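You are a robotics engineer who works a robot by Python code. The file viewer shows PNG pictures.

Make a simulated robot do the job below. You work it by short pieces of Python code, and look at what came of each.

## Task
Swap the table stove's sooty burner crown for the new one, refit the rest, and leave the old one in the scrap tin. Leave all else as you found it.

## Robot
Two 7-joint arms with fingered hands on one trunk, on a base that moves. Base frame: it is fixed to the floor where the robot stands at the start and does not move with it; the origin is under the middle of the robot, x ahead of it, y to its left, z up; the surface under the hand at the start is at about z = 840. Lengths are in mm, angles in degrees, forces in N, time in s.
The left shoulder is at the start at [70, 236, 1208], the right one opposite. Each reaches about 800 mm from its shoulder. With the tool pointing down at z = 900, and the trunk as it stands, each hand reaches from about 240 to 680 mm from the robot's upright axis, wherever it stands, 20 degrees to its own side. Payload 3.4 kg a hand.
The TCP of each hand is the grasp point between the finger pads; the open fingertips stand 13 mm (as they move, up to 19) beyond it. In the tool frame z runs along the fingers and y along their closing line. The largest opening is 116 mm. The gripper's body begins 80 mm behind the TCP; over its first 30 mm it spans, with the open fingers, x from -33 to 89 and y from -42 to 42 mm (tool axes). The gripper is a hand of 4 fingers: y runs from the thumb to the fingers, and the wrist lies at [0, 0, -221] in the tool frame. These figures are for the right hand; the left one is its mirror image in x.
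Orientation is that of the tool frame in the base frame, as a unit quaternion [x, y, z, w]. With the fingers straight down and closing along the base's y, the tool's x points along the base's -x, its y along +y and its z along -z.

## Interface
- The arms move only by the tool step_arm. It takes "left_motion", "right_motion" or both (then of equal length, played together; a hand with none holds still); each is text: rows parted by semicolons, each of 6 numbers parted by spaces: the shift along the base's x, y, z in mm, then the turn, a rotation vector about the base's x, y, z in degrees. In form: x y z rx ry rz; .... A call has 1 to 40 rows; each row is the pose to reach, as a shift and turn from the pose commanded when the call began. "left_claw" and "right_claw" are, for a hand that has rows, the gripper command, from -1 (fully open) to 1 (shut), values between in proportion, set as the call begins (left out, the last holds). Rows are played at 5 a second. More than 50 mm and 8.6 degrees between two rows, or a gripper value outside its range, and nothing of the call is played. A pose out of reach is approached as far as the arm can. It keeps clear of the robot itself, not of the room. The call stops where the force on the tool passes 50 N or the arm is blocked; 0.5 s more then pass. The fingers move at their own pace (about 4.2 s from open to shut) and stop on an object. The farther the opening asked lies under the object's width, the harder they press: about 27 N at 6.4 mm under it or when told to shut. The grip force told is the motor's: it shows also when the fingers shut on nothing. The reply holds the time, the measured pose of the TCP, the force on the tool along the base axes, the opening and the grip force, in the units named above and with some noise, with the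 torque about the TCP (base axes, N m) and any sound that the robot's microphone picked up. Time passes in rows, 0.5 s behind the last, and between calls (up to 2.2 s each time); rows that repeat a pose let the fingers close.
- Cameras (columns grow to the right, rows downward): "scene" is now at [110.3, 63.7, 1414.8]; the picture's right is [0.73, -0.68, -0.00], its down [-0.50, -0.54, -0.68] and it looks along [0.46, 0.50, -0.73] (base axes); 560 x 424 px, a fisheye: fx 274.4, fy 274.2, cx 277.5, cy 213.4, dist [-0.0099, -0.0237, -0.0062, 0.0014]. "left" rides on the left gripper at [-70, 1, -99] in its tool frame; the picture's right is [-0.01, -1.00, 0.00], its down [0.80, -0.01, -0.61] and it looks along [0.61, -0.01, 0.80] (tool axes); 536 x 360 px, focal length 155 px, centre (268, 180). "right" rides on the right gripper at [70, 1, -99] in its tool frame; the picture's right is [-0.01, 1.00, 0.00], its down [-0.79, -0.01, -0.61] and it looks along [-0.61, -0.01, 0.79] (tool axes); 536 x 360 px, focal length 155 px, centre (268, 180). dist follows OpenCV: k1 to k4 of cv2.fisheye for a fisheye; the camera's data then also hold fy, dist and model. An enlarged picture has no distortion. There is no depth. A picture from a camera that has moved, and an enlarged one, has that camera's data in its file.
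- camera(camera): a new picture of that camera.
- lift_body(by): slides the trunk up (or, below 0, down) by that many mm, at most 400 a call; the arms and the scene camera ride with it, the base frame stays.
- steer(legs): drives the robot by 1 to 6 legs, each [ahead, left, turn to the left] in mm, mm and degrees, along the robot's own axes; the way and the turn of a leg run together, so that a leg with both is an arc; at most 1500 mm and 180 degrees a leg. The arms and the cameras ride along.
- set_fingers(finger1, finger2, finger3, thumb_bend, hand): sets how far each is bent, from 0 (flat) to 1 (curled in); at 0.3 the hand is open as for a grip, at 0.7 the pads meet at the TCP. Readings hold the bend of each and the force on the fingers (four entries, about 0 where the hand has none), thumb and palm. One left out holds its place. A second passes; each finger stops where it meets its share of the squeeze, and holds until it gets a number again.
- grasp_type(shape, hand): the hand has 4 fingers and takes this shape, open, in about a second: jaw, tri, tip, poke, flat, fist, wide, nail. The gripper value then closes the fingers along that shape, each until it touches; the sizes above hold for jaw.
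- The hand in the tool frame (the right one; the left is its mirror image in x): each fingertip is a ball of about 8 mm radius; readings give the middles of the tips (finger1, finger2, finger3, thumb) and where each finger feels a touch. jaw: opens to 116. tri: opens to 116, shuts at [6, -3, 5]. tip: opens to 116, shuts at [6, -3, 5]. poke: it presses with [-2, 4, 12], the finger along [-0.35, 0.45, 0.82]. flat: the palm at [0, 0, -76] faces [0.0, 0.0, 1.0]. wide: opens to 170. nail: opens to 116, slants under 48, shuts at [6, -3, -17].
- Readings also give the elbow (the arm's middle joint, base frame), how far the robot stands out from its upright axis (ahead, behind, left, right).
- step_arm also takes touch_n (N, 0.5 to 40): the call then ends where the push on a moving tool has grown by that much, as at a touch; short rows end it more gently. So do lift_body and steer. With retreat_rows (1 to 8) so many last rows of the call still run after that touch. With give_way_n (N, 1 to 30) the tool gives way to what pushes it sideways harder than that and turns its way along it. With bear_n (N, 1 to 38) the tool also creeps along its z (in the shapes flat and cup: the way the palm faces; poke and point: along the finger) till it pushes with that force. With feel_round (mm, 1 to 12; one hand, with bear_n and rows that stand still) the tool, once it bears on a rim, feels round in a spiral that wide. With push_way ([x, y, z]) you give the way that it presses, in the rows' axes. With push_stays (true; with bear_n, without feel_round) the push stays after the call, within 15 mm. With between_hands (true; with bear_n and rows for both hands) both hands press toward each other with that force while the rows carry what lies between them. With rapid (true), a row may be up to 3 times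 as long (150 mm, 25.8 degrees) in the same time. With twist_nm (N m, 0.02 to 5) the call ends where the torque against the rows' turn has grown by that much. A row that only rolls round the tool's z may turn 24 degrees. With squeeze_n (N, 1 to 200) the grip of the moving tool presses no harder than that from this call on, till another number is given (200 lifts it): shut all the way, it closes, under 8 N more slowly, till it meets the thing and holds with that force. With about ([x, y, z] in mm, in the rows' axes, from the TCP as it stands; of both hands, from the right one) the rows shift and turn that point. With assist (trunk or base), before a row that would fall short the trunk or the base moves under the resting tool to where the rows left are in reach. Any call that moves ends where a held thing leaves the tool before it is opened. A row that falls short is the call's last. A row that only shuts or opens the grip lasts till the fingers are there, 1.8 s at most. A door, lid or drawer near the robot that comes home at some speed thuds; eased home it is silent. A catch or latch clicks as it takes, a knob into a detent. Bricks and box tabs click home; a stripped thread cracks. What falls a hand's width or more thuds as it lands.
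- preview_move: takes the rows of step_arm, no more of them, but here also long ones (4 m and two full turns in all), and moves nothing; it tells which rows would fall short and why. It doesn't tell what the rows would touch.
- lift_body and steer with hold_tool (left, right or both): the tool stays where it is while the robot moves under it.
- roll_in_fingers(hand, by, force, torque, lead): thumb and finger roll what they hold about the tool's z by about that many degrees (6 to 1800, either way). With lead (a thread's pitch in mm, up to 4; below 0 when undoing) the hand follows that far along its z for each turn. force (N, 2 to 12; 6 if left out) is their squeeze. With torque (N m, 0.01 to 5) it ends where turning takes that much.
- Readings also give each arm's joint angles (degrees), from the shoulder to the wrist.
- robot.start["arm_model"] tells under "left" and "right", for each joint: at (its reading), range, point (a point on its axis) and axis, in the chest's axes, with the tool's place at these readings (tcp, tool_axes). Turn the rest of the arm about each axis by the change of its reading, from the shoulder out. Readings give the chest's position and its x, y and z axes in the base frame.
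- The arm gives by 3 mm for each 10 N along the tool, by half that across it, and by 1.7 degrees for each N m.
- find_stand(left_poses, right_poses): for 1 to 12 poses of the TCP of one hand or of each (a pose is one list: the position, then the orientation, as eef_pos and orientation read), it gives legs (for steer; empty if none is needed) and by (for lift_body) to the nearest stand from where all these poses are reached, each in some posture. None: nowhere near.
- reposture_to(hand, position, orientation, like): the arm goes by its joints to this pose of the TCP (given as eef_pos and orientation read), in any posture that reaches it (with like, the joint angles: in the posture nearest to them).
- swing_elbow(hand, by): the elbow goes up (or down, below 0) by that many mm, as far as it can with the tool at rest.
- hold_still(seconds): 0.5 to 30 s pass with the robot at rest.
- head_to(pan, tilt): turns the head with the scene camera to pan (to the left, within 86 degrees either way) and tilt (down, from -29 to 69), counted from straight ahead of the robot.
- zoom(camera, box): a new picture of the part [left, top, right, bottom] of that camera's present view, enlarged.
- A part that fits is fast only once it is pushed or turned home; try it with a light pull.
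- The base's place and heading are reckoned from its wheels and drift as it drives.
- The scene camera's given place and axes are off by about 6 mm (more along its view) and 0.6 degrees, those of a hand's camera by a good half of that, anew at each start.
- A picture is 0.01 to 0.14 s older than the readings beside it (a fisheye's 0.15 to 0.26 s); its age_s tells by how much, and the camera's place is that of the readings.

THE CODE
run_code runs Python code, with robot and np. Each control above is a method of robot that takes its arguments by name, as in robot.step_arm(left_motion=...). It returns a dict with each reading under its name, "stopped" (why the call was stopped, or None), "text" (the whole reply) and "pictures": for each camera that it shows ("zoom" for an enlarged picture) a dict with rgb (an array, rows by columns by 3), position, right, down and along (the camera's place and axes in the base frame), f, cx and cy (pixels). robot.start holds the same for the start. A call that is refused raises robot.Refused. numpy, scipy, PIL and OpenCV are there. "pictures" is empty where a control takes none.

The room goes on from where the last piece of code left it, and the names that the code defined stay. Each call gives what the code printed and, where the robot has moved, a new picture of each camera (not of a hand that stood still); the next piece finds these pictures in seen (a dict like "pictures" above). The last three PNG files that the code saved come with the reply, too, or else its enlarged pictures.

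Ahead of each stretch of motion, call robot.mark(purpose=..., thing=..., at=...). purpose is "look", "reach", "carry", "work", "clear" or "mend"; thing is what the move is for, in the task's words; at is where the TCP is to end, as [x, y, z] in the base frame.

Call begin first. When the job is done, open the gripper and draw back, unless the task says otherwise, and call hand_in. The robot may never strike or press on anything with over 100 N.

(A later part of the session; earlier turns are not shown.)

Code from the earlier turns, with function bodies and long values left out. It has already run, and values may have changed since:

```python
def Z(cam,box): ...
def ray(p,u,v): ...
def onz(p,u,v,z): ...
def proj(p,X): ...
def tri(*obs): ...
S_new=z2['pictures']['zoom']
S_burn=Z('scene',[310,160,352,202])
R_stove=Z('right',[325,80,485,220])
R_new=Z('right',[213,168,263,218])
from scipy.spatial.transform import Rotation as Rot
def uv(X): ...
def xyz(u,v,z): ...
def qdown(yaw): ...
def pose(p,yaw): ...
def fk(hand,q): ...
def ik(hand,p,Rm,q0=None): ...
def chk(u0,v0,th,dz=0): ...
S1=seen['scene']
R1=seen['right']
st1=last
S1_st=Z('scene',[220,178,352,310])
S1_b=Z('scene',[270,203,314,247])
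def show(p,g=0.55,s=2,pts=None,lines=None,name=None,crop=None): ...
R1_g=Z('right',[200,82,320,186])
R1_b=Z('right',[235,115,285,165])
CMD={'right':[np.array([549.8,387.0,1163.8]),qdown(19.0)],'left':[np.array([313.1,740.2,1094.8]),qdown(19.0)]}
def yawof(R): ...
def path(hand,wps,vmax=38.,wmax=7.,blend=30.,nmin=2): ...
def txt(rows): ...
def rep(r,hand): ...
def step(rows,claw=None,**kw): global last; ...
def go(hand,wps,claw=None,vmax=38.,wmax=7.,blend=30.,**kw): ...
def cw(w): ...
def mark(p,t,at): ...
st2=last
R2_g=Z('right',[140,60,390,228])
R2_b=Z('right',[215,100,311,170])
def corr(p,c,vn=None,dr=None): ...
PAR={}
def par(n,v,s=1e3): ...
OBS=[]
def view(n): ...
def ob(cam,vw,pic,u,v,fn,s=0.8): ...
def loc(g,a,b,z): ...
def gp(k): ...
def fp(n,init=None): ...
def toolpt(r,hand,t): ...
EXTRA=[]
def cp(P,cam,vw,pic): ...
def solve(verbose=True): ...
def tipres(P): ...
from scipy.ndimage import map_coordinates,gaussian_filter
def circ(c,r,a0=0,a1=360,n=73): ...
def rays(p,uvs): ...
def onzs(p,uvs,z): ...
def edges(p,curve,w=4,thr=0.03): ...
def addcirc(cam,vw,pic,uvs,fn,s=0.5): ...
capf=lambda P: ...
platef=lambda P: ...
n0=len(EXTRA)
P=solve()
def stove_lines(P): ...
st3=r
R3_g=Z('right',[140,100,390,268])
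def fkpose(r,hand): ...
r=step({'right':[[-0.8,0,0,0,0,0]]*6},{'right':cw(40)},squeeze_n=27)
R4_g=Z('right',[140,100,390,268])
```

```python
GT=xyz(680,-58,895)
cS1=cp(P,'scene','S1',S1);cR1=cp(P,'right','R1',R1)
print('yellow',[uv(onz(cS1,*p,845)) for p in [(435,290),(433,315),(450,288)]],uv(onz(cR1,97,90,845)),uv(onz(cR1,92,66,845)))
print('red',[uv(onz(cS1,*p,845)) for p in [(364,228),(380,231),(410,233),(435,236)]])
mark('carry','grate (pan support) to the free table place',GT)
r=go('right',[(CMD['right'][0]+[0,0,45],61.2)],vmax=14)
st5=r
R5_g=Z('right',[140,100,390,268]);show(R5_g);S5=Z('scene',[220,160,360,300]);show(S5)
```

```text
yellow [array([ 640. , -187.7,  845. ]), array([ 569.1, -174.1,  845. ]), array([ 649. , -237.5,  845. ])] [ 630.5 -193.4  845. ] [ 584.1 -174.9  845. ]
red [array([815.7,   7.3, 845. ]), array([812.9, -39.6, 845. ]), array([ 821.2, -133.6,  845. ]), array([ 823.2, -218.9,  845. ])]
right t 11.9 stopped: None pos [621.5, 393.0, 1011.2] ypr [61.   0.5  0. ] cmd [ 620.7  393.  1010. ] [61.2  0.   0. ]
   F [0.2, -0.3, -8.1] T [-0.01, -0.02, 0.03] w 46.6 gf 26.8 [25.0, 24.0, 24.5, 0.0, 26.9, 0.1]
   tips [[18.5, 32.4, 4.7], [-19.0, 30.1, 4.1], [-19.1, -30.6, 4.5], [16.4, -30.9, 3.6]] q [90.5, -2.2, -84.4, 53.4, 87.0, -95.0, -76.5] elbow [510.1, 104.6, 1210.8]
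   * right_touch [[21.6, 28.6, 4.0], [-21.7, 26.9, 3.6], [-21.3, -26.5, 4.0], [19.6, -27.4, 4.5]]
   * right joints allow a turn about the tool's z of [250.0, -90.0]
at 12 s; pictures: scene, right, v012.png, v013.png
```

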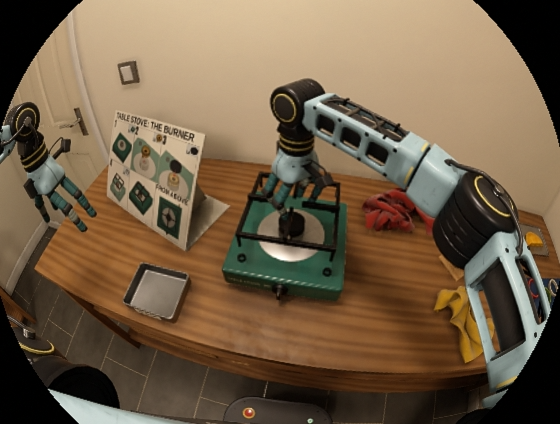

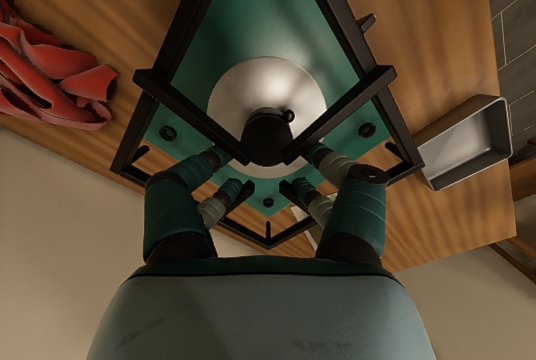

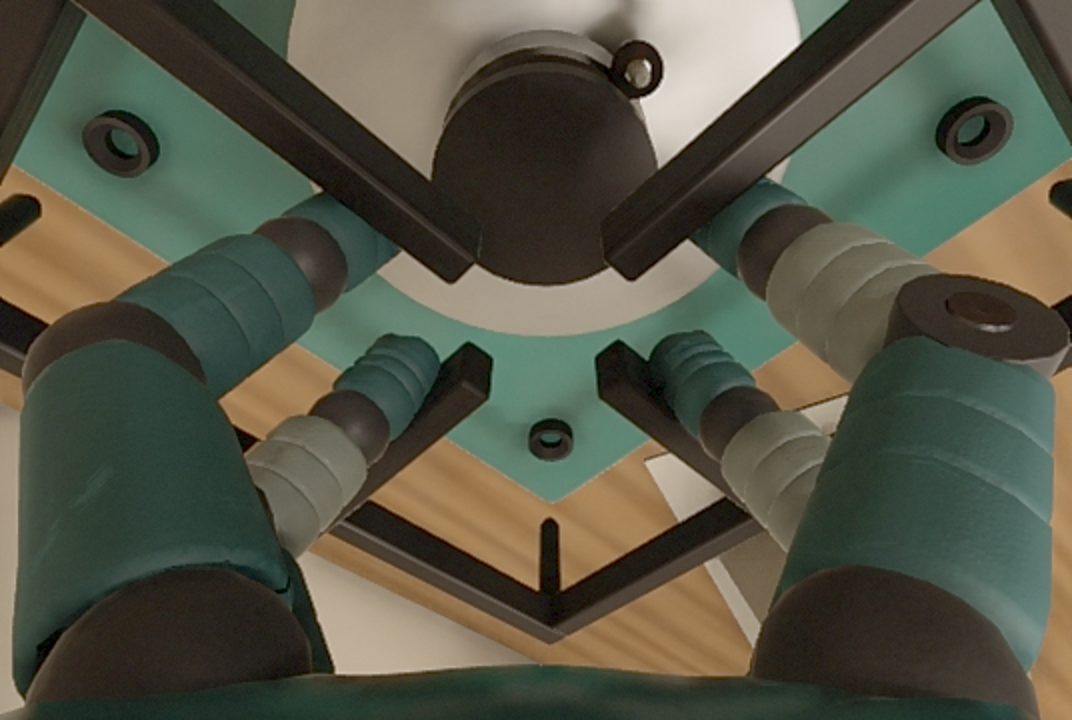

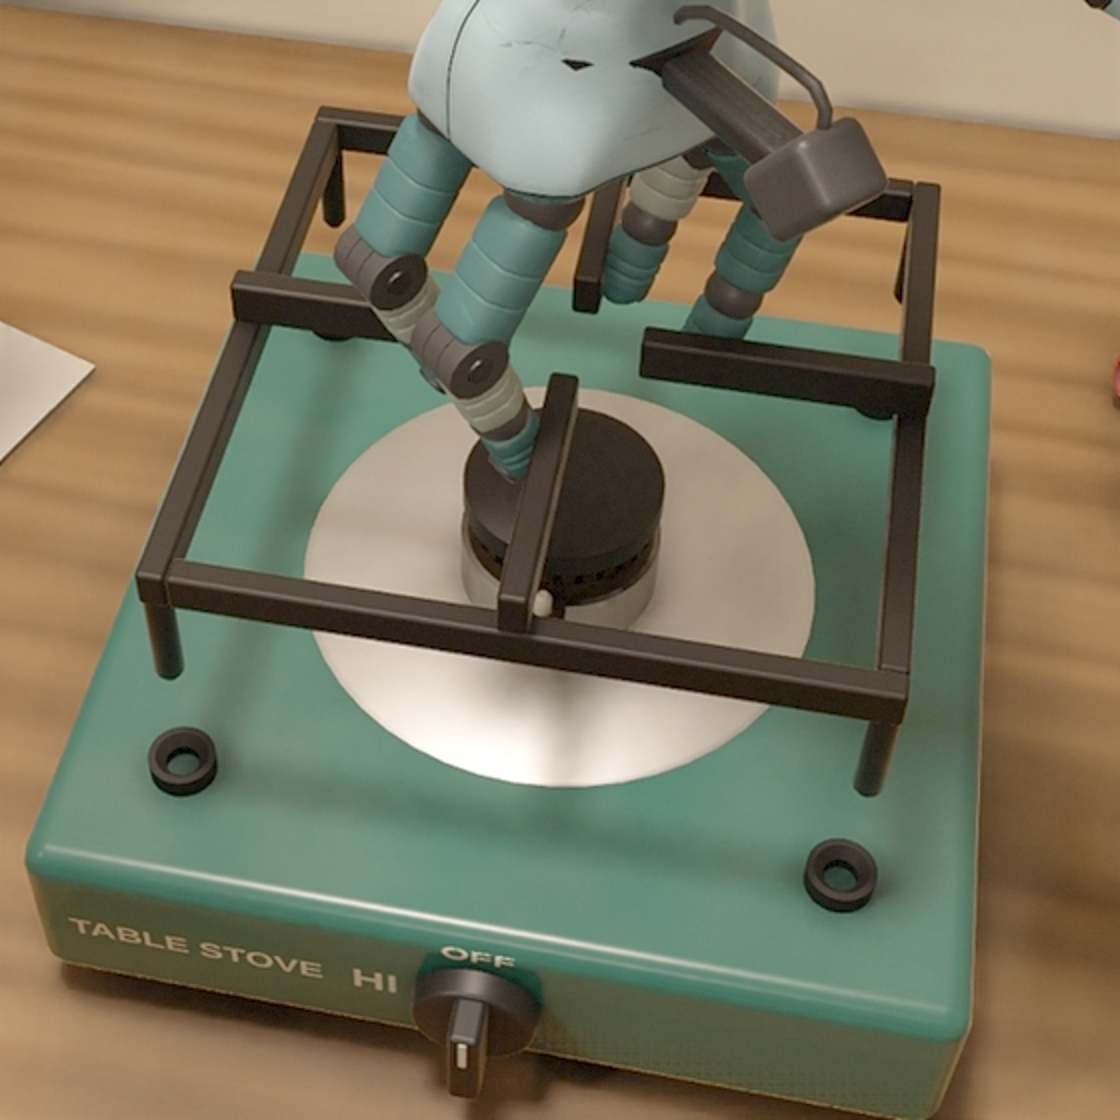

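```python
GT=xyz(688,-56,895)
mark('carry','grate (pan support) to the free table place',GT)
r=go('right',[(GT+[0,0,120],61.2,25),(GT+[0,0,9],61.2)],vmax=32)
st6a=r
if not r['stopped']:
    r=step({'right':[[0,0,-z,0,0,0] for z in (3,5.5,7.5,9,10.5,12,13.5,15)]},touch_n=4)
st6=r
```

```text
right t 16.1 stopped: None pos [675.6, 143.2, 905.0] ypr [60.9  0.2 -0.1] cmd [675.1 144.1 904. ] [61.2  0.   0. ]
   F [0.3, 0.2, -8.2] T [0.0, -0.04, -0.01] w 46.6 gf 27.1 [25.4, 24.7, 25.2, 0.0, 27.0, 0.1]
   tips [[18.5, 32.4, 4.7], [-19.0, 30.1, 4.1], [-18.6, -29.1, 3.6], [17.0, -29.6, 3.2]] q [77.4, 45.6, -87.1, 91.2, 80.9, -84.2, -86.2] elbow [518.4, -118.9, 1161.2]
   * right_touch [[21.8, 28.8, 4.4], [-21.6, 26.2, 4.3], [-21.8, -26.5, 4.0], [20.2, -27.3, 3.7]]
   * right joints allow a turn about the tool's z of [260.0, -80.0]
right t 18.4 stopped: stopped in row 8 (right hand): the force on the tool changed by as much as was asked; the commanded pose now lies on the row's line, as far along as the tool got pos [675.1, 142.7, 892.6] ypr [60.9  0.2 -0. ] cmd [675.1 142.7 892.6] [60.9  0.2 -0. ]
   F [-0.7, 0.2, -6.4] T [0.0, 0.05, -0.02] w 46.6 gf 26.7 [26.6, 25.7, 30.0, 0.1, 30.7, 0.1]
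   tips [[18.5, 32.4, 4.7], [-19.0, 30.1, 4.1], [-18.6, -30.7, 3.2], [18.9, -30.1, 3.2]] q [76.2, 45.3, -87.3, 90.6, 80.1, -83.1, -86.4] elbow [521.8, -116.4, 1160.7]
   * right_touch [[21.8, 29.5, 4.8], [-22.2, 27.1, 3.4], [-21.9, -26.6, 3.2], [20.8, -28.8, 4.7]]
   * right joints allow a turn about the tool's z of [260.0, -80.0]
   * stopped in row 8 (right hand) the force on the tool changed by as much as was asked; the commanded pose now lies on the row's line, as far along as the tool got
at 18 s; pictures: scene, right
```

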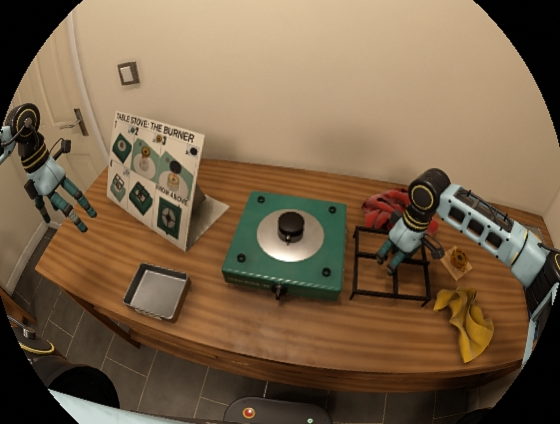

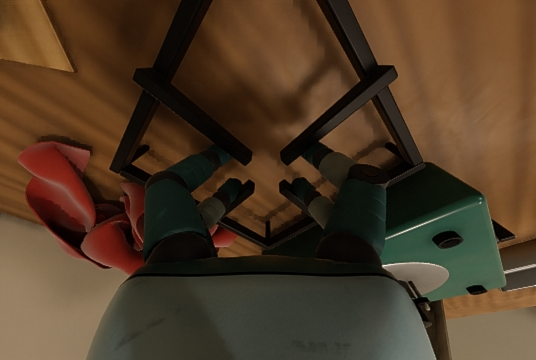

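```python
mark('clear','grate (pan support)',CMD['right'][0]+[0,0,50])
r=step({'right':[[0,0,-0.5,0,0,0]]},{'right':cw(72)})
st7=r;S7=r['pictures']['scene']
R7_g=Z('right',[140,100,390,268])
S7_b=Z('scene',[270,205,314,249]);S7_n=Z('scene',[435,240,481,286])
show(R7_g);show(S7_b);show(S7_n,g=0.8)
```

```text
right t 19.9 stopped: None pos [674.7, 142.3, 892.6] ypr [60.9  0.2 -0.1] cmd [675.1 142.7 892.1] [60.9  0.2 -0. ]
   F [-0.1, -0.1, 1.0] T [0.02, 0.02, 0.01] w 71.6 gf 0.0 [0.1, 0.0, 0.1, 0.0, 0.0, 0.0]
   tips [[19.2, 45.0, 5.3], [-19.3, 44.4, 4.4], [-18.9, -43.9, 4.2], [17.9, -44.6, 3.5]] q [76.1, 45.4, -87.3, 90.6, 80.0, -83.0, -86.4] elbow [518.3, -119.5, 1157.7]
   * right joints allow a turn about the tool's z of [260.0, -80.0]
Traceback (most recent call last):
  File "code20", line 4, in <module>
    st7=r;S7=r['pictures']['scene']
             ~~~~~~~~~~~~~^^^^^^^^^
KeyError: 'scene'
at 20 s; pictures: scene, right
```

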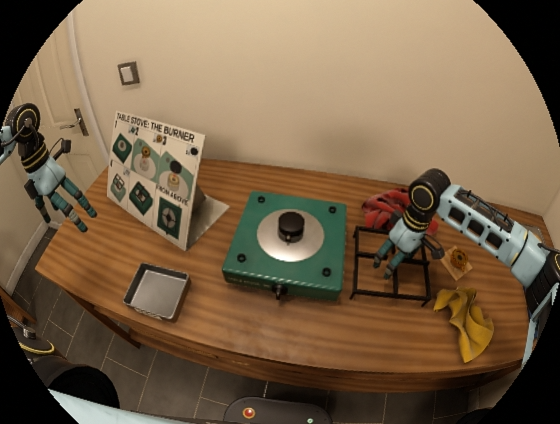

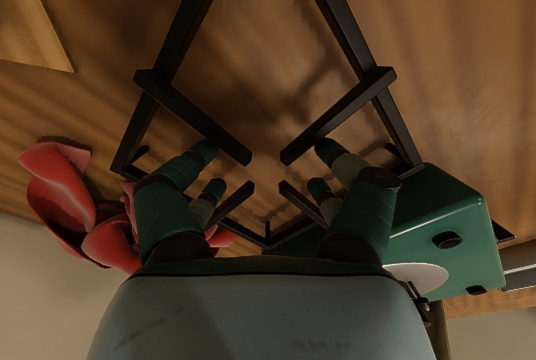

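```python
S7=seen['scene'];GRATE_CMD=[CMD['right'][0].copy(),CMD['right'][1]]
R7_g=Z('right',[140,100,390,268])
S7_b=Z('scene',[270,205,314,249]);S7_n=Z('scene',[435,240,481,286]);S7_st=Z('scene',[220,178,352,310])
show(S7_st);show(S7_b);show(S7_n,g=0.8)
```

```text
at 20 s; pictures: v014.png, v015.png, v016.png
```

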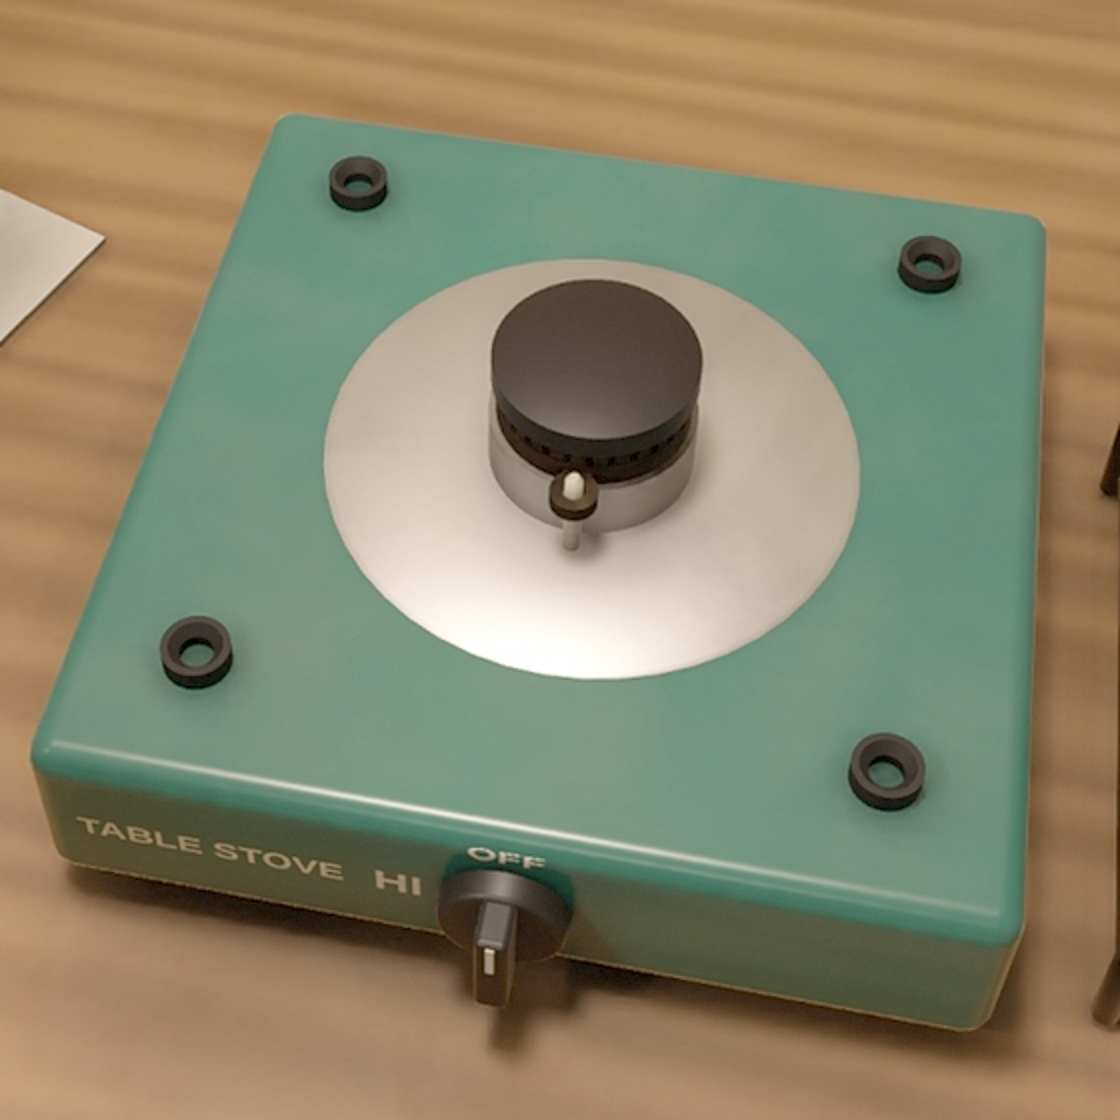

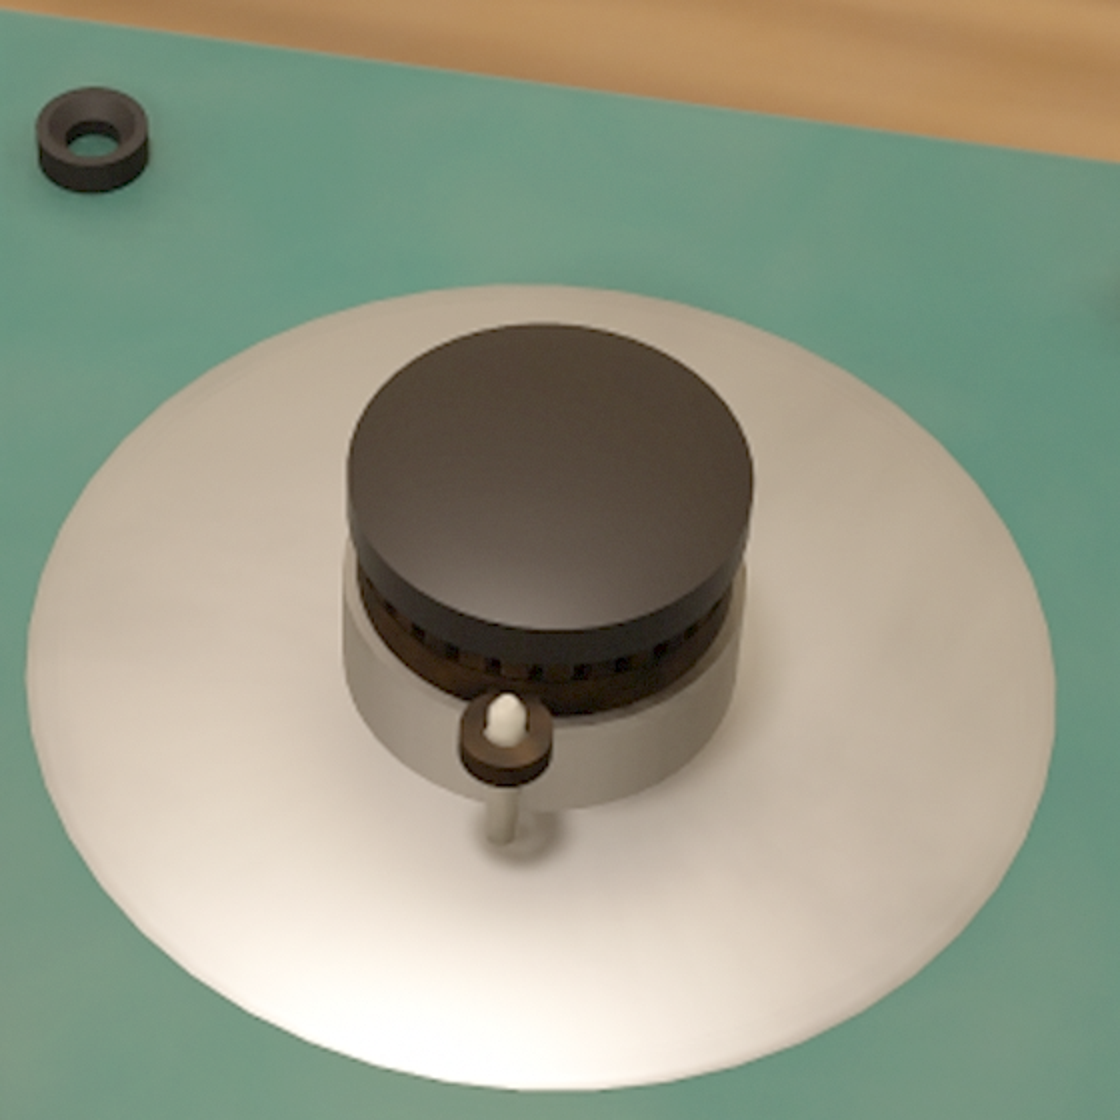

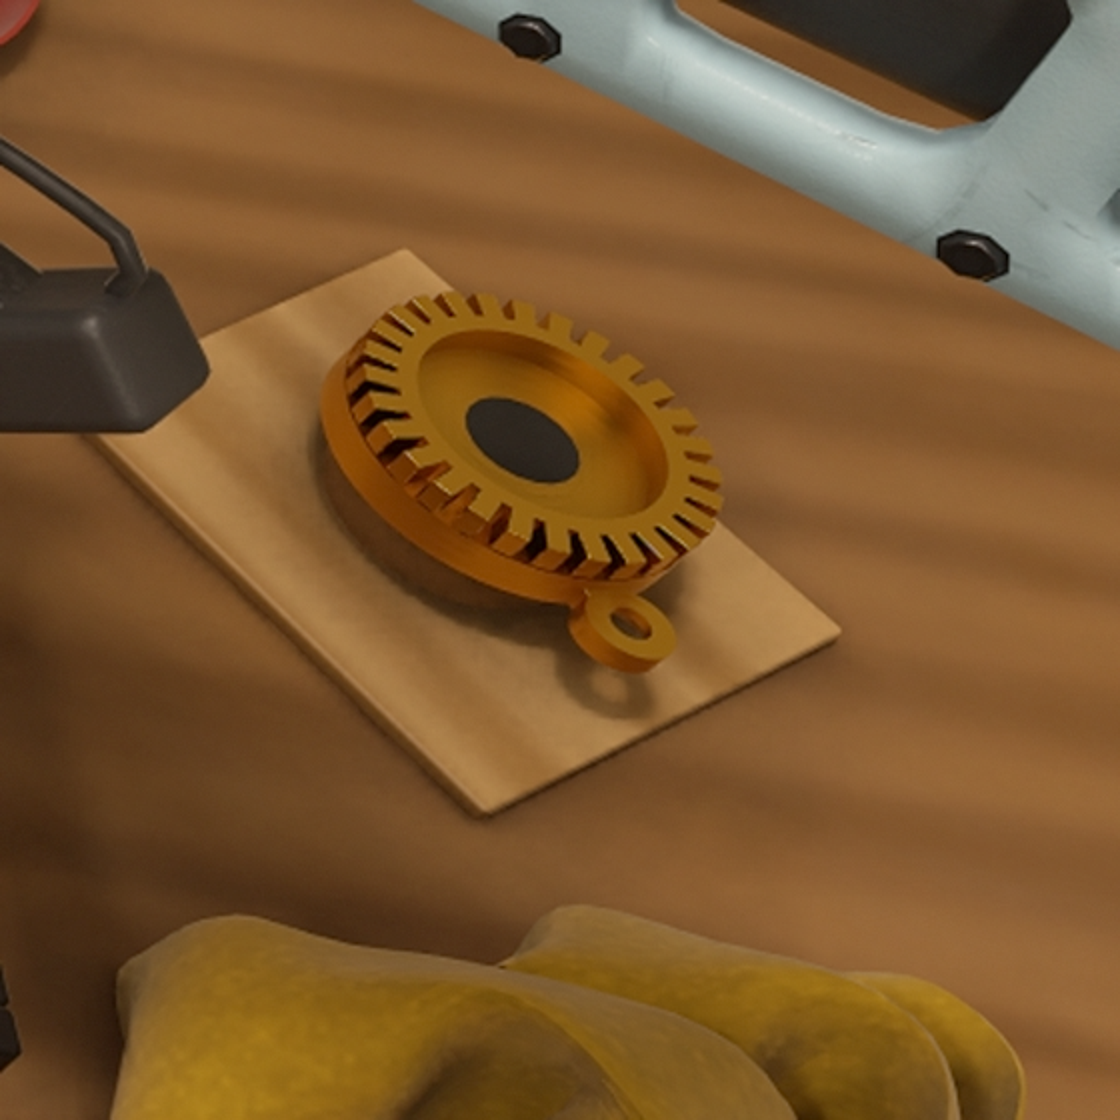

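```python
for k,(u,v) in dict(sFL=(196,647),sFR=(887,766),sBL=(358,178),sBR=(930,259)).items(): ob('scene','S7',S7_st,u/2,v/2,gp(k))
for k,(u,v) in dict(sBR=(116,147),sFL=(978,134),sBL=(551,444)).items(): ob('right','R5',R5_g,u/2,v/2,gp(k))
ob('scene','S7',S7_st,105/2,239/2,fp('cardc'));ob('right','R5',R5_g,644/2,458/2,fp('cardc'))
for k,(u,v) in dict(iR=(470,275),iF=(624,272),cBL=(554,644)).items(): ob('right','R3',R3_g,u/2,v/2,gp(k),1.)
par('pin',[586,382,944])
pint=lambda P:P['pin'];pinb=lambda P:np.r_[P['pin'][:2],P['plate'][0]]
ob('scene','S7',S7_b,507/2,697/2,pint,1.5);ob('scene','S0',S_burn,246,278,pint,1.5);ob('right','R3',R3_g,668/2,144/2,pint,1.5);ob('right','R0',R_stove,270,199,pint,1.5)
ob('scene','S7',S7_b,499/2,838/2,pinb,1.5);ob('scene','S0',S_burn,236,343,pinb,1.5);ob('right','R0',R_stove,247,188,pinb,1.5)
par('olug',[586,382,937]);f=fp('olug')
ob('scene','S7',S7_b,253,364.5,f,1.2);ob('right','R5',R5_g,637/2,73/2,f);ob('right','R3',R3_g,333,131/2,f)
for cam,vw,pic,fn in [('right','R3',R3_g,capf),('right','R5',R5_g,capf),('scene','S7',S7_b,capf),('scene','S7',S7_st,platef)]:
    addcirc(cam,vw,pic,edges(cp(P,cam,None,pic),circ(*fn(P)),3 if cam=='right' else 6),fn)
par('new',[790,-50,862,27]);newf=lambda P:(P['new'][:3],P['new'][3]);par('newd',[857,18])
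addcirc('scene','S7',S7_n,np.array([(356,368),(455,292),(724,492),(620,568)])/2,newf,1.5)
addcirc('scene','S7',S7_n,np.array([(418,380),(485,330),(668,470),(600,518)])/2,lambda P:(P['new'][:3],P['newd'][1]),1.)
f=lambda P:np.r_[P['new'][:2],P['newd'][0]]
ob('scene','S7',S7_n,523/2,439/2,f);ob('scene','S0',S_new,253.5,248.5,f);ob('right','R0',R_new,268,214,f)
f=fp('nlug',[760,-70,856]);ob('scene','S7',S7_n,315,311.5,f);ob('scene','S0',S_new,267,299.5,f);ob('right','R0',R_new,225,165,f)
f=fp('mat1',[730,-60,841]);ob('scene','S7',S7_n,486/2,812/2,f);ob('scene','S0',S_new,202,339,f);ob('right','R0',R_new,249,84,f)
f=fp('mat2',[800,-110,841]);ob('scene','S7',S7_n,843/2,631/2,f);ob('scene','S0',S_new,349,333,f);ob('right','R0',R_new,157,191,f)
P=solve()
c=cp(P,'scene','S7',S7_b)
def zforr(c,u,v,C,r,z0):
    from scipy.optimize import brentq
    return brentq(lambda z:np.linalg.norm(onz(c,u,v,z)[:2]-C[:2])-r,z0-15,z0+15)
print('cap bottom',zforr(c,280,332,P['cap'],P['cap'][3],946),'base top',zforr(c,290,362.5,P['stove'],30,930),'crown bottom',zforr(c,290,357.5,P['stove'],27.4,930),'slot bottom',zforr(c,290,339.5,P['stove'],27.4,938))
d=P['pin'][:2]-P['stove'][:2];print('pin',np.linalg.norm(d),np.degrees(np.arctan2(-d[1],-d[0])))
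d=P['nlug'][:2]-P['new'][:2];print('lug',np.linalg.norm(d),np.degrees(np.arctan2(-d[1],-d[0])))
for yaw in (16.2,196.2-1e-3):
    rows=path('left',[(xyz(560,330,1060),19+(yaw-19)*.6,80),([620.7,391.8,1000],yaw)])
    print(len(rows),robot.preview_move(left_motion=txt(rows))['text'])
```

```text
scene [3.98, 2.95, 8.28, 0.28, -0.39, -0.42] +- [1.4, 1.0, 1.7, 0.1, 0.1, 0.1]
right [0.47, 0.2, -2.84, -0.17, -0.04, 0.26] +- [0.6, 0.5, 1.0, 0.1, 0.1, 0.1]
left [-0.0, 0.0, 0.0, 0.0, 0.0, -0.0] +- [2.2, 2.2, 4.0, 0.3, 0.3, 0.2]
drift [-0.12, 1.37, -0.14] +- [1.4, 1.5, 0.1]
grate [621.12, 392.4, 16.27] +- [0.7, 0.6, 0.2]
gdim [95.44, 955.56, 969.66, 18.79, 95.29] +- [0.3, 1.2, 1.1, 0.1, 0.4]
stove [621.06, 392.23, 16.17] +- [0.7, 0.6, 0.2]
sdim [91.93, 916.15] +- [0.3, 1.3]
vR1 [0.46, 1.16, -0.15, 0.04, 0.01, 0.06] +- [0.5, 0.6, 0.5, 0.1, 0.1, 0.1]
vS1 [-0.13, -0.01, -0.02, 0.02, -0.02, 0.0] +- [0.5, 0.5, 0.5, 0.1, 0.1, 0.1]
vR2 [-0.32, -0.36, -0.14, -0.01, -0.01, -0.07] +- [0.4, 0.4, 0.4, 0.1, 0.1, 0.1]
vS0 [-0.12, 0.04, 0.08, -0.04, 0.01, 0.03] +- [0.6, 0.6, 0.5, 0.1, 0.1, 0.1]
vR0 [0.12, -0.03, 0.02, -0.02, 0.01, -0.03] +- [0.6, 0.6, 0.5, 0.1, 0.1, 0.1]
cardc [681.04, 614.77, 839.73] +- [1.5, 1.7, 2.1]
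cap [621.07, 392.23, 952.17, 29.45] +- [0.7, 0.6, 1.1, 0.1]
plate [910.34, 78.03] +- [1.3, 0.3]
vS7 [0.26, -0.15, -0.13, 0.02, -0.01, -0.02] +- [0.5, 0.5, 0.5, 0.1, 0.1, 0.1]
vR5 [-0.17, 0.29, -0.04, 0.04, 0.0, 0.03] +- [0.4, 0.4, 0.4, 0.1, 0.1, 0.1]
vR3 [-0.07, -0.73, 0.39, -0.0, -0.01, -0.01] +- [0.4, 0.4, 0.5, 0.1, 0.1, 0.1]
pin [588.08, 382.82, 941.38] +- [0.8, 0.7, 1.4]
olug [588.04, 382.52, 934.95] +- [0.7, 0.7, 1.4]
new [784.13, -53.96, 871.54, 28.4] +- [2.6, 1.9, 2.8, 0.3]
newd [866.24, 19.31] +- [2.8, 0.2]
nlug [754.96, -71.63, 862.21] +- [2.5, 1.9, 2.9]
mat1 [719.99, -58.94, 843.11] +- [2.3, 1.8, 2.8]
mat2 [789.85, -116.72, 841.6] +- [2.9, 2.3, 3.2]
rms 0.8310840677433937 [(4, 'R1', 768.0, 611.0, [1.6, 2.8]), (5, 'R1', 305.0, 598.0, [-2.4, 1.9])]
cap bottom 944.5745015969883 base top 930.9902284152473 crown bottom 929.9290072168606 slot bottom 938.2964125620526
pin 34.300468649049684 15.919663075153123
lug 34.111981130197016 31.2109837132385
16 every row is in reach
left fingertips at the last pose, as now bent (base frame): [[619.0, 460.0, 995.0], [583.0, 449.0, 995.0], [620.0, 323.0, 995.0], [656.0, 333.0, 995.0]]
28 every row is in reach
left fingertips at the last pose, as now bent (base frame): [[620.0, 323.0, 995.0], [656.0, 333.0, 995.0], [619.0, 460.0, 995.0], [583.0, 449.0, 995.0]]
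at 20 s; pictures: scene
```

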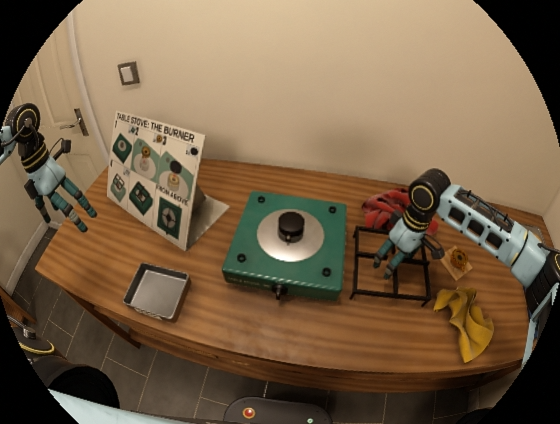

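```python
mark('clear','grate (pan support)',[784,-54,925])
p=CMD['right'][0]
r=go('right',[(p+[0,0,62],60.9,25),([775,-38,950],34,20),([784,-54,925],31.2)],claw=cw(76))
st8=r
if not r['stopped']:
    mark('reach','burner cap',[621,392.2,954.5])
    r=go('left',[(xyz(590,330,1060),17,80),([621,392.2,1005],16.2)],claw=cw(80),vmax=42)
    st9=r
    R8_n=Z('right',[205,85,331,185]);L9_b=Z('left',[205,85,331,185]);L9_st=Z('left',[140,0,400,220]);S9=Z('scene',[235,150,345,260])
    show(cp(P,'right',None,R8_n),g=.8,lines=[circ(*newf(P))]);show(cp(P,'left',None,L9_st),lines=stove_lines(P)[:6]);show(S9)
```

```text
right t 22.3 stopped: None pos [783.7, -56.0, 927.6] ypr [31.3  0.1 -0.1] cmd [784. -54. 925.] [31.2  0.   0. ]
   F [-0.4, 0.8, 0.2] T [-0.03, -0.02, 0.0] w 73.4 gf 0.0 [0.0, 0.0, 0.0, 0.1, 0.0, 0.0]
   tips [[19.6, 45.4, 6.3], [-19.1, 45.8, 3.6], [-19.6, -45.9, 5.1], [17.6, -46.0, 4.2]] q [78.5, 56.3, -82.3, 63.8, 85.1, -85.6, -95.0] elbow [497.8, -163.1, 1171.9]
   * right joints allow a turn about the tool's z of [260.0, -70.0]
left t 28.0 stopped: None pos [620.5, 389.3, 1006.1] ypr [16.2 -0.   0.1] cmd [ 621.   392.2 1005. ] [16.2  0.   0. ]
   F [-0.2, -0.2, 0.5] T [-0.01, 0.02, 0.0] w 79.4 gf 0.0 [0.1, 0.0, 0.0, 0.1, 0.0, 0.0]
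   tips [[-18.9, 48.9, 3.8], [19.0, 48.1, 4.4], [19.2, -48.0, 3.6], [-19.1, -47.6, 5.4]] q [96.1, 13.6, -95.2, 69.8, -83.2, 88.4, -37.0] elbow [357.1, 549.4, 1232.1]
   * left joints allow a turn about the tool's z of [130.0, -210.0]
at 28 s; pictures: scene, right, left, v017.png, v018.png, v019.png
```

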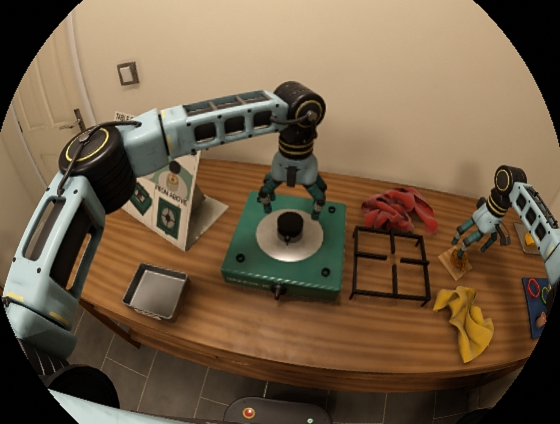

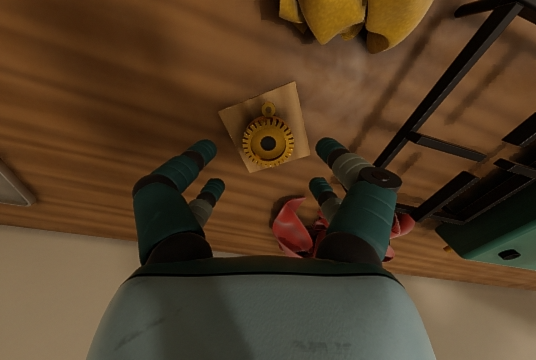

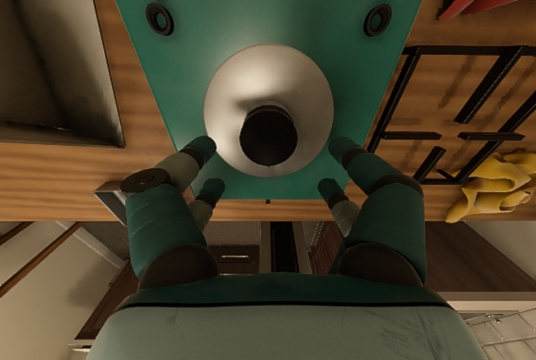

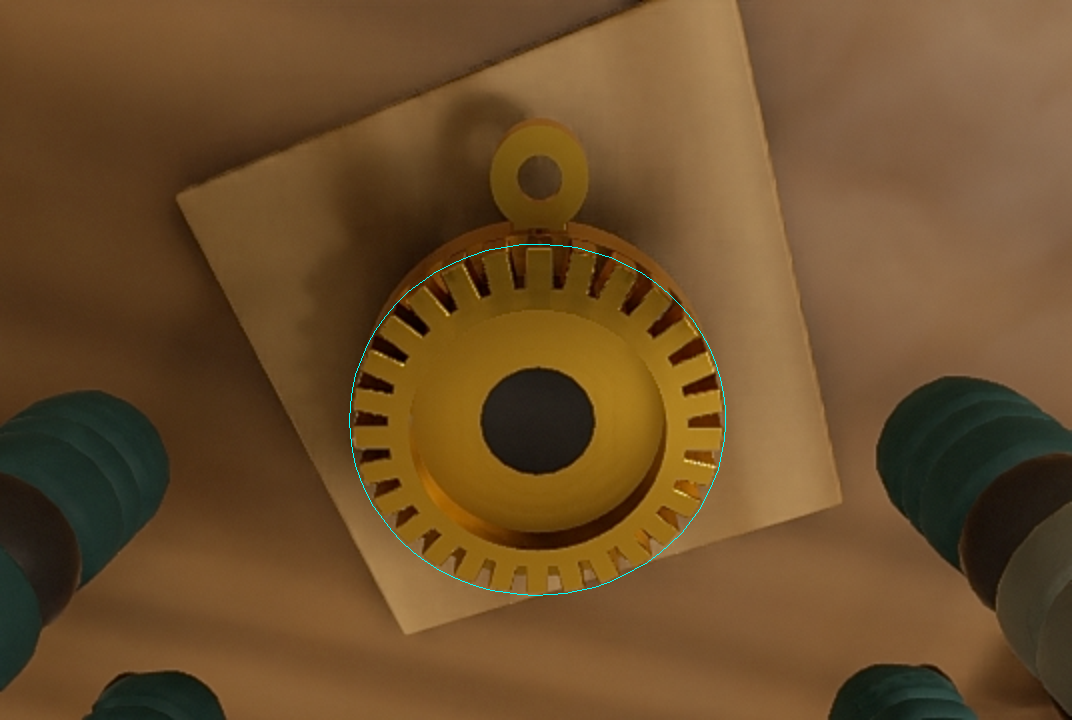

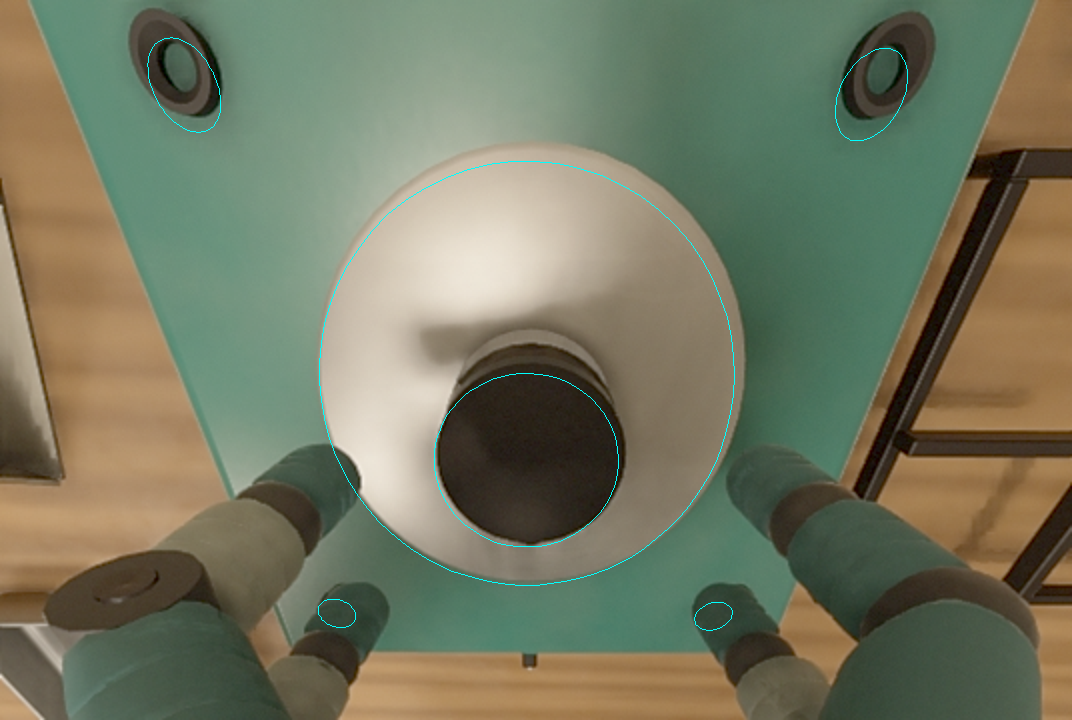

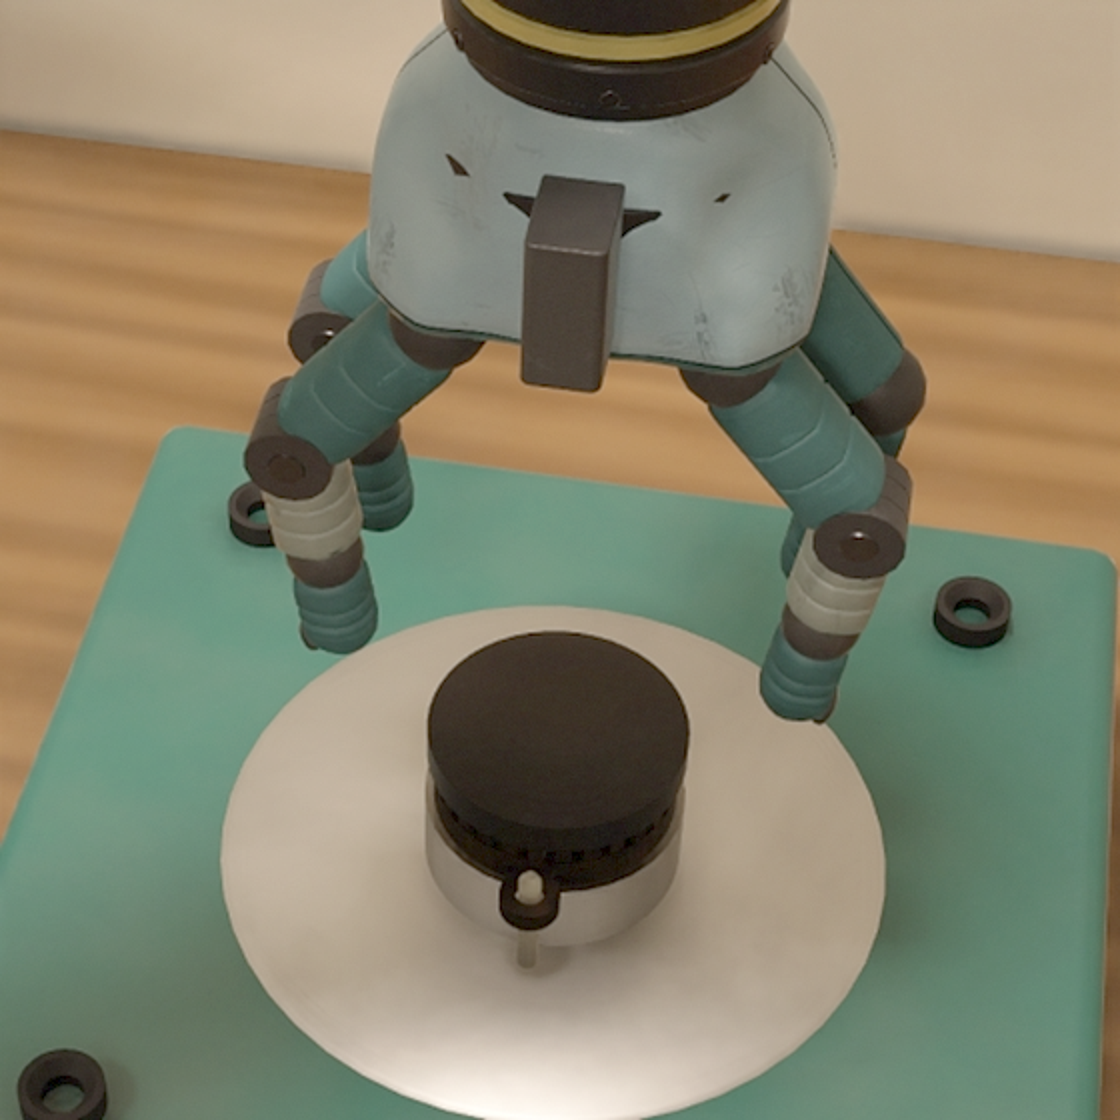

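```python
view('L9');PAR['vL9'][2][:3]=1.2
ob('left','L9',L9_st,169/2,61/2,gp('sBL'));ob('left','L9',L9_st,892/2,63/2,gp('sBR'))
n0=len(EXTRA)
addcirc('left','L9',L9_st,np.array([(318,360),(745,360),(533,141),(530,585)])/2,platef)
tipsL=[(-19,48,5),(19,48,5),(19,-48,5),(-19,-48,5)]
def tipresL(P):
    c=cp(P,'left',None,L9_st)
    return np.concatenate([(proj(c,toolpt(st9,'left',t))-np.array(o)/2)/2.3 for t,o in zip(tipsL,[(322,480),(358,614),(724,614),(766,482)])])
EXTRA.append(tipresL)
for t,(u,v) in zip(tipsL[:3],[(379,497),(341,617),(797,684)]):
    ob('scene','S9',S9,u/2,v/2,(lambda X:(lambda P:X+P['vL9'][:3]))(toolpt(st9,'left',t)),2.5)
ob('scene','S9',S9,973/2,604/2,gp('sBR'));ob('scene','S9',S9,62/2,1087/2,gp('sFL'));ob('scene','S9',S9,530/2,894/2,fp('olug'))
ob('right','R8',R8_n,538.5/2,420.5/2,lambda P:np.r_[P['new'][:2],P['newd'][0]]);ob('right','R8',R8_n,539.5/2,178/2,fp('nlug'));ob('right','R8',R8_n,176/2,197/2,fp('mat2'))
P=solve(False);del EXTRA[n0]
for cam,vw,pic,fn in [('left','L9',L9_st,platef),('left','L9',L9_b,capf),('scene','S9',S9,capf),('scene','S9',S9,platef),('right','R8',R8_n,lambda P:(P['new'][:3],P['newd'][1]))]:
    addcirc(cam,vw,pic,edges(cp(P,cam,vw,pic),circ(*fn(P)),3),fn)
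P=solve();print(tipresL(P)*2.3)
show(cp(P,'left','L9',L9_b),lines=stove_lines(P)[:6]);show(cp(P,'right','R8',R8_n),g=.8,lines=[circ(*newf(P)),circ(P['new'][:3],P['newd'][1])],pts=[P['nlug']])
```

```text
scene [4.31, 2.48, 7.15, 0.26, -0.42, -0.47] +- [1.0, 0.9, 1.4, 0.1, 0.1, 0.1]
right [0.48, 0.28, -3.15, -0.19, -0.02, 0.22] +- [0.5, 0.5, 0.8, 0.1, 0.1, 0.1]
left [-1.18, -0.13, 3.71, -0.44, -0.26, 0.18] +- [0.5, 0.6, 0.6, 0.2, 0.2, 0.2]
drift [-0.04, 0.9, -0.13] +- [0.8, 1.4, 0.1]
grate [621.14, 392.46, 16.34] +- [0.6, 0.5, 0.1]
gdim [95.54, 955.73, 969.83, 18.81, 95.39] +- [0.3, 0.9, 0.9, 0.1, 0.3]
stove [621.24, 392.35, 16.26] +- [0.6, 0.5, 0.1]
sdim [92.21, 916.24] +- [0.2, 0.9]
vR1 [0.37, 1.07, -0.07, 0.05, 0.01, 0.08] +- [0.5, 0.6, 0.4, 0.1, 0.1, 0.1]
vS1 [-0.1, 0.01, -0.11, 0.03, -0.02, 0.01] +- [0.5, 0.5, 0.5, 0.1, 0.1, 0.1]
vR2 [-0.3, -0.3, -0.14, -0.02, -0.02, -0.06] +- [0.4, 0.4, 0.3, 0.1, 0.1, 0.1]
vS0 [-0.08, 0.09, -0.06, -0.04, 0.02, 0.05] +- [0.5, 0.6, 0.5, 0.1, 0.1, 0.1]
vR0 [0.08, -0.09, 0.16, -0.01, 0.01, -0.05] +- [0.5, 0.6, 0.5, 0.1, 0.1, 0.1]
cardc [681.04, 615.38, 839.44] +- [1.3, 1.5, 1.8]
cap [621.07, 392.27, 952.37, 29.47] +- [0.6, 0.5, 0.9, 0.1]
plate [910.2, 78.17] +- [1.0, 0.2]
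vS7 [0.2, -0.09, -0.09, 0.02, -0.01, -0.02] +- [0.5, 0.5, 0.5, 0.1, 0.1, 0.1]
vR5 [-0.17, 0.3, 0.05, 0.04, -0.01, 0.04] +- [0.4, 0.4, 0.4, 0.1, 0.1, 0.1]
vR3 [-0.02, -0.69, 0.36, -0.0, -0.01, -0.01] +- [0.4, 0.4, 0.4, 0.1, 0.1, 0.1]
pin [588.16, 382.89, 941.44] +- [0.7, 0.6, 1.1]
olug [588.03, 382.57, 934.98] +- [0.6, 0.6, 1.1]
new [783.79, -53.99, 872.9, 28.39] +- [0.9, 0.7, 1.2, 0.3]
newd [867.26, 19.38] +- [1.2, 0.1]
nlug [754.0, -71.44, 863.98] +- [0.9, 0.7, 1.2]
mat1 [719.65, -59.03, 844.35] +- [1.4, 0.9, 1.8]
mat2 [789.66, -116.72, 842.74] +- [1.1, 0.8, 1.5]
vL9 [-0.21, -0.52, -0.97, 0.01, 0.04, -0.04] +- [0.7, 0.6, 0.9, 0.1, 0.1, 0.1]
vS9 [-0.03, -0.11, 0.2, -0.01, -0.02, -0.02] +- [0.5, 0.5, 0.5, 0.1, 0.1, 0.1]
vR8 [0.12, 0.12, -0.06, 0.0, 0.0, -0.01] +- [0.6, 0.6, 0.5, 0.1, 0.1, 0.1]
rms 0.8421184187651568 [(4, 'R1', 768.0, 611.0, [1.9, 3.2]), (5, 'R1', 305.0, 598.0, [-2.5, 2.3])]
[ 0.5  0.   0.4 -0.2  0.4  0.4  0.6 -0.2]
at 28 s; pictures: v020.png, v021.png
```

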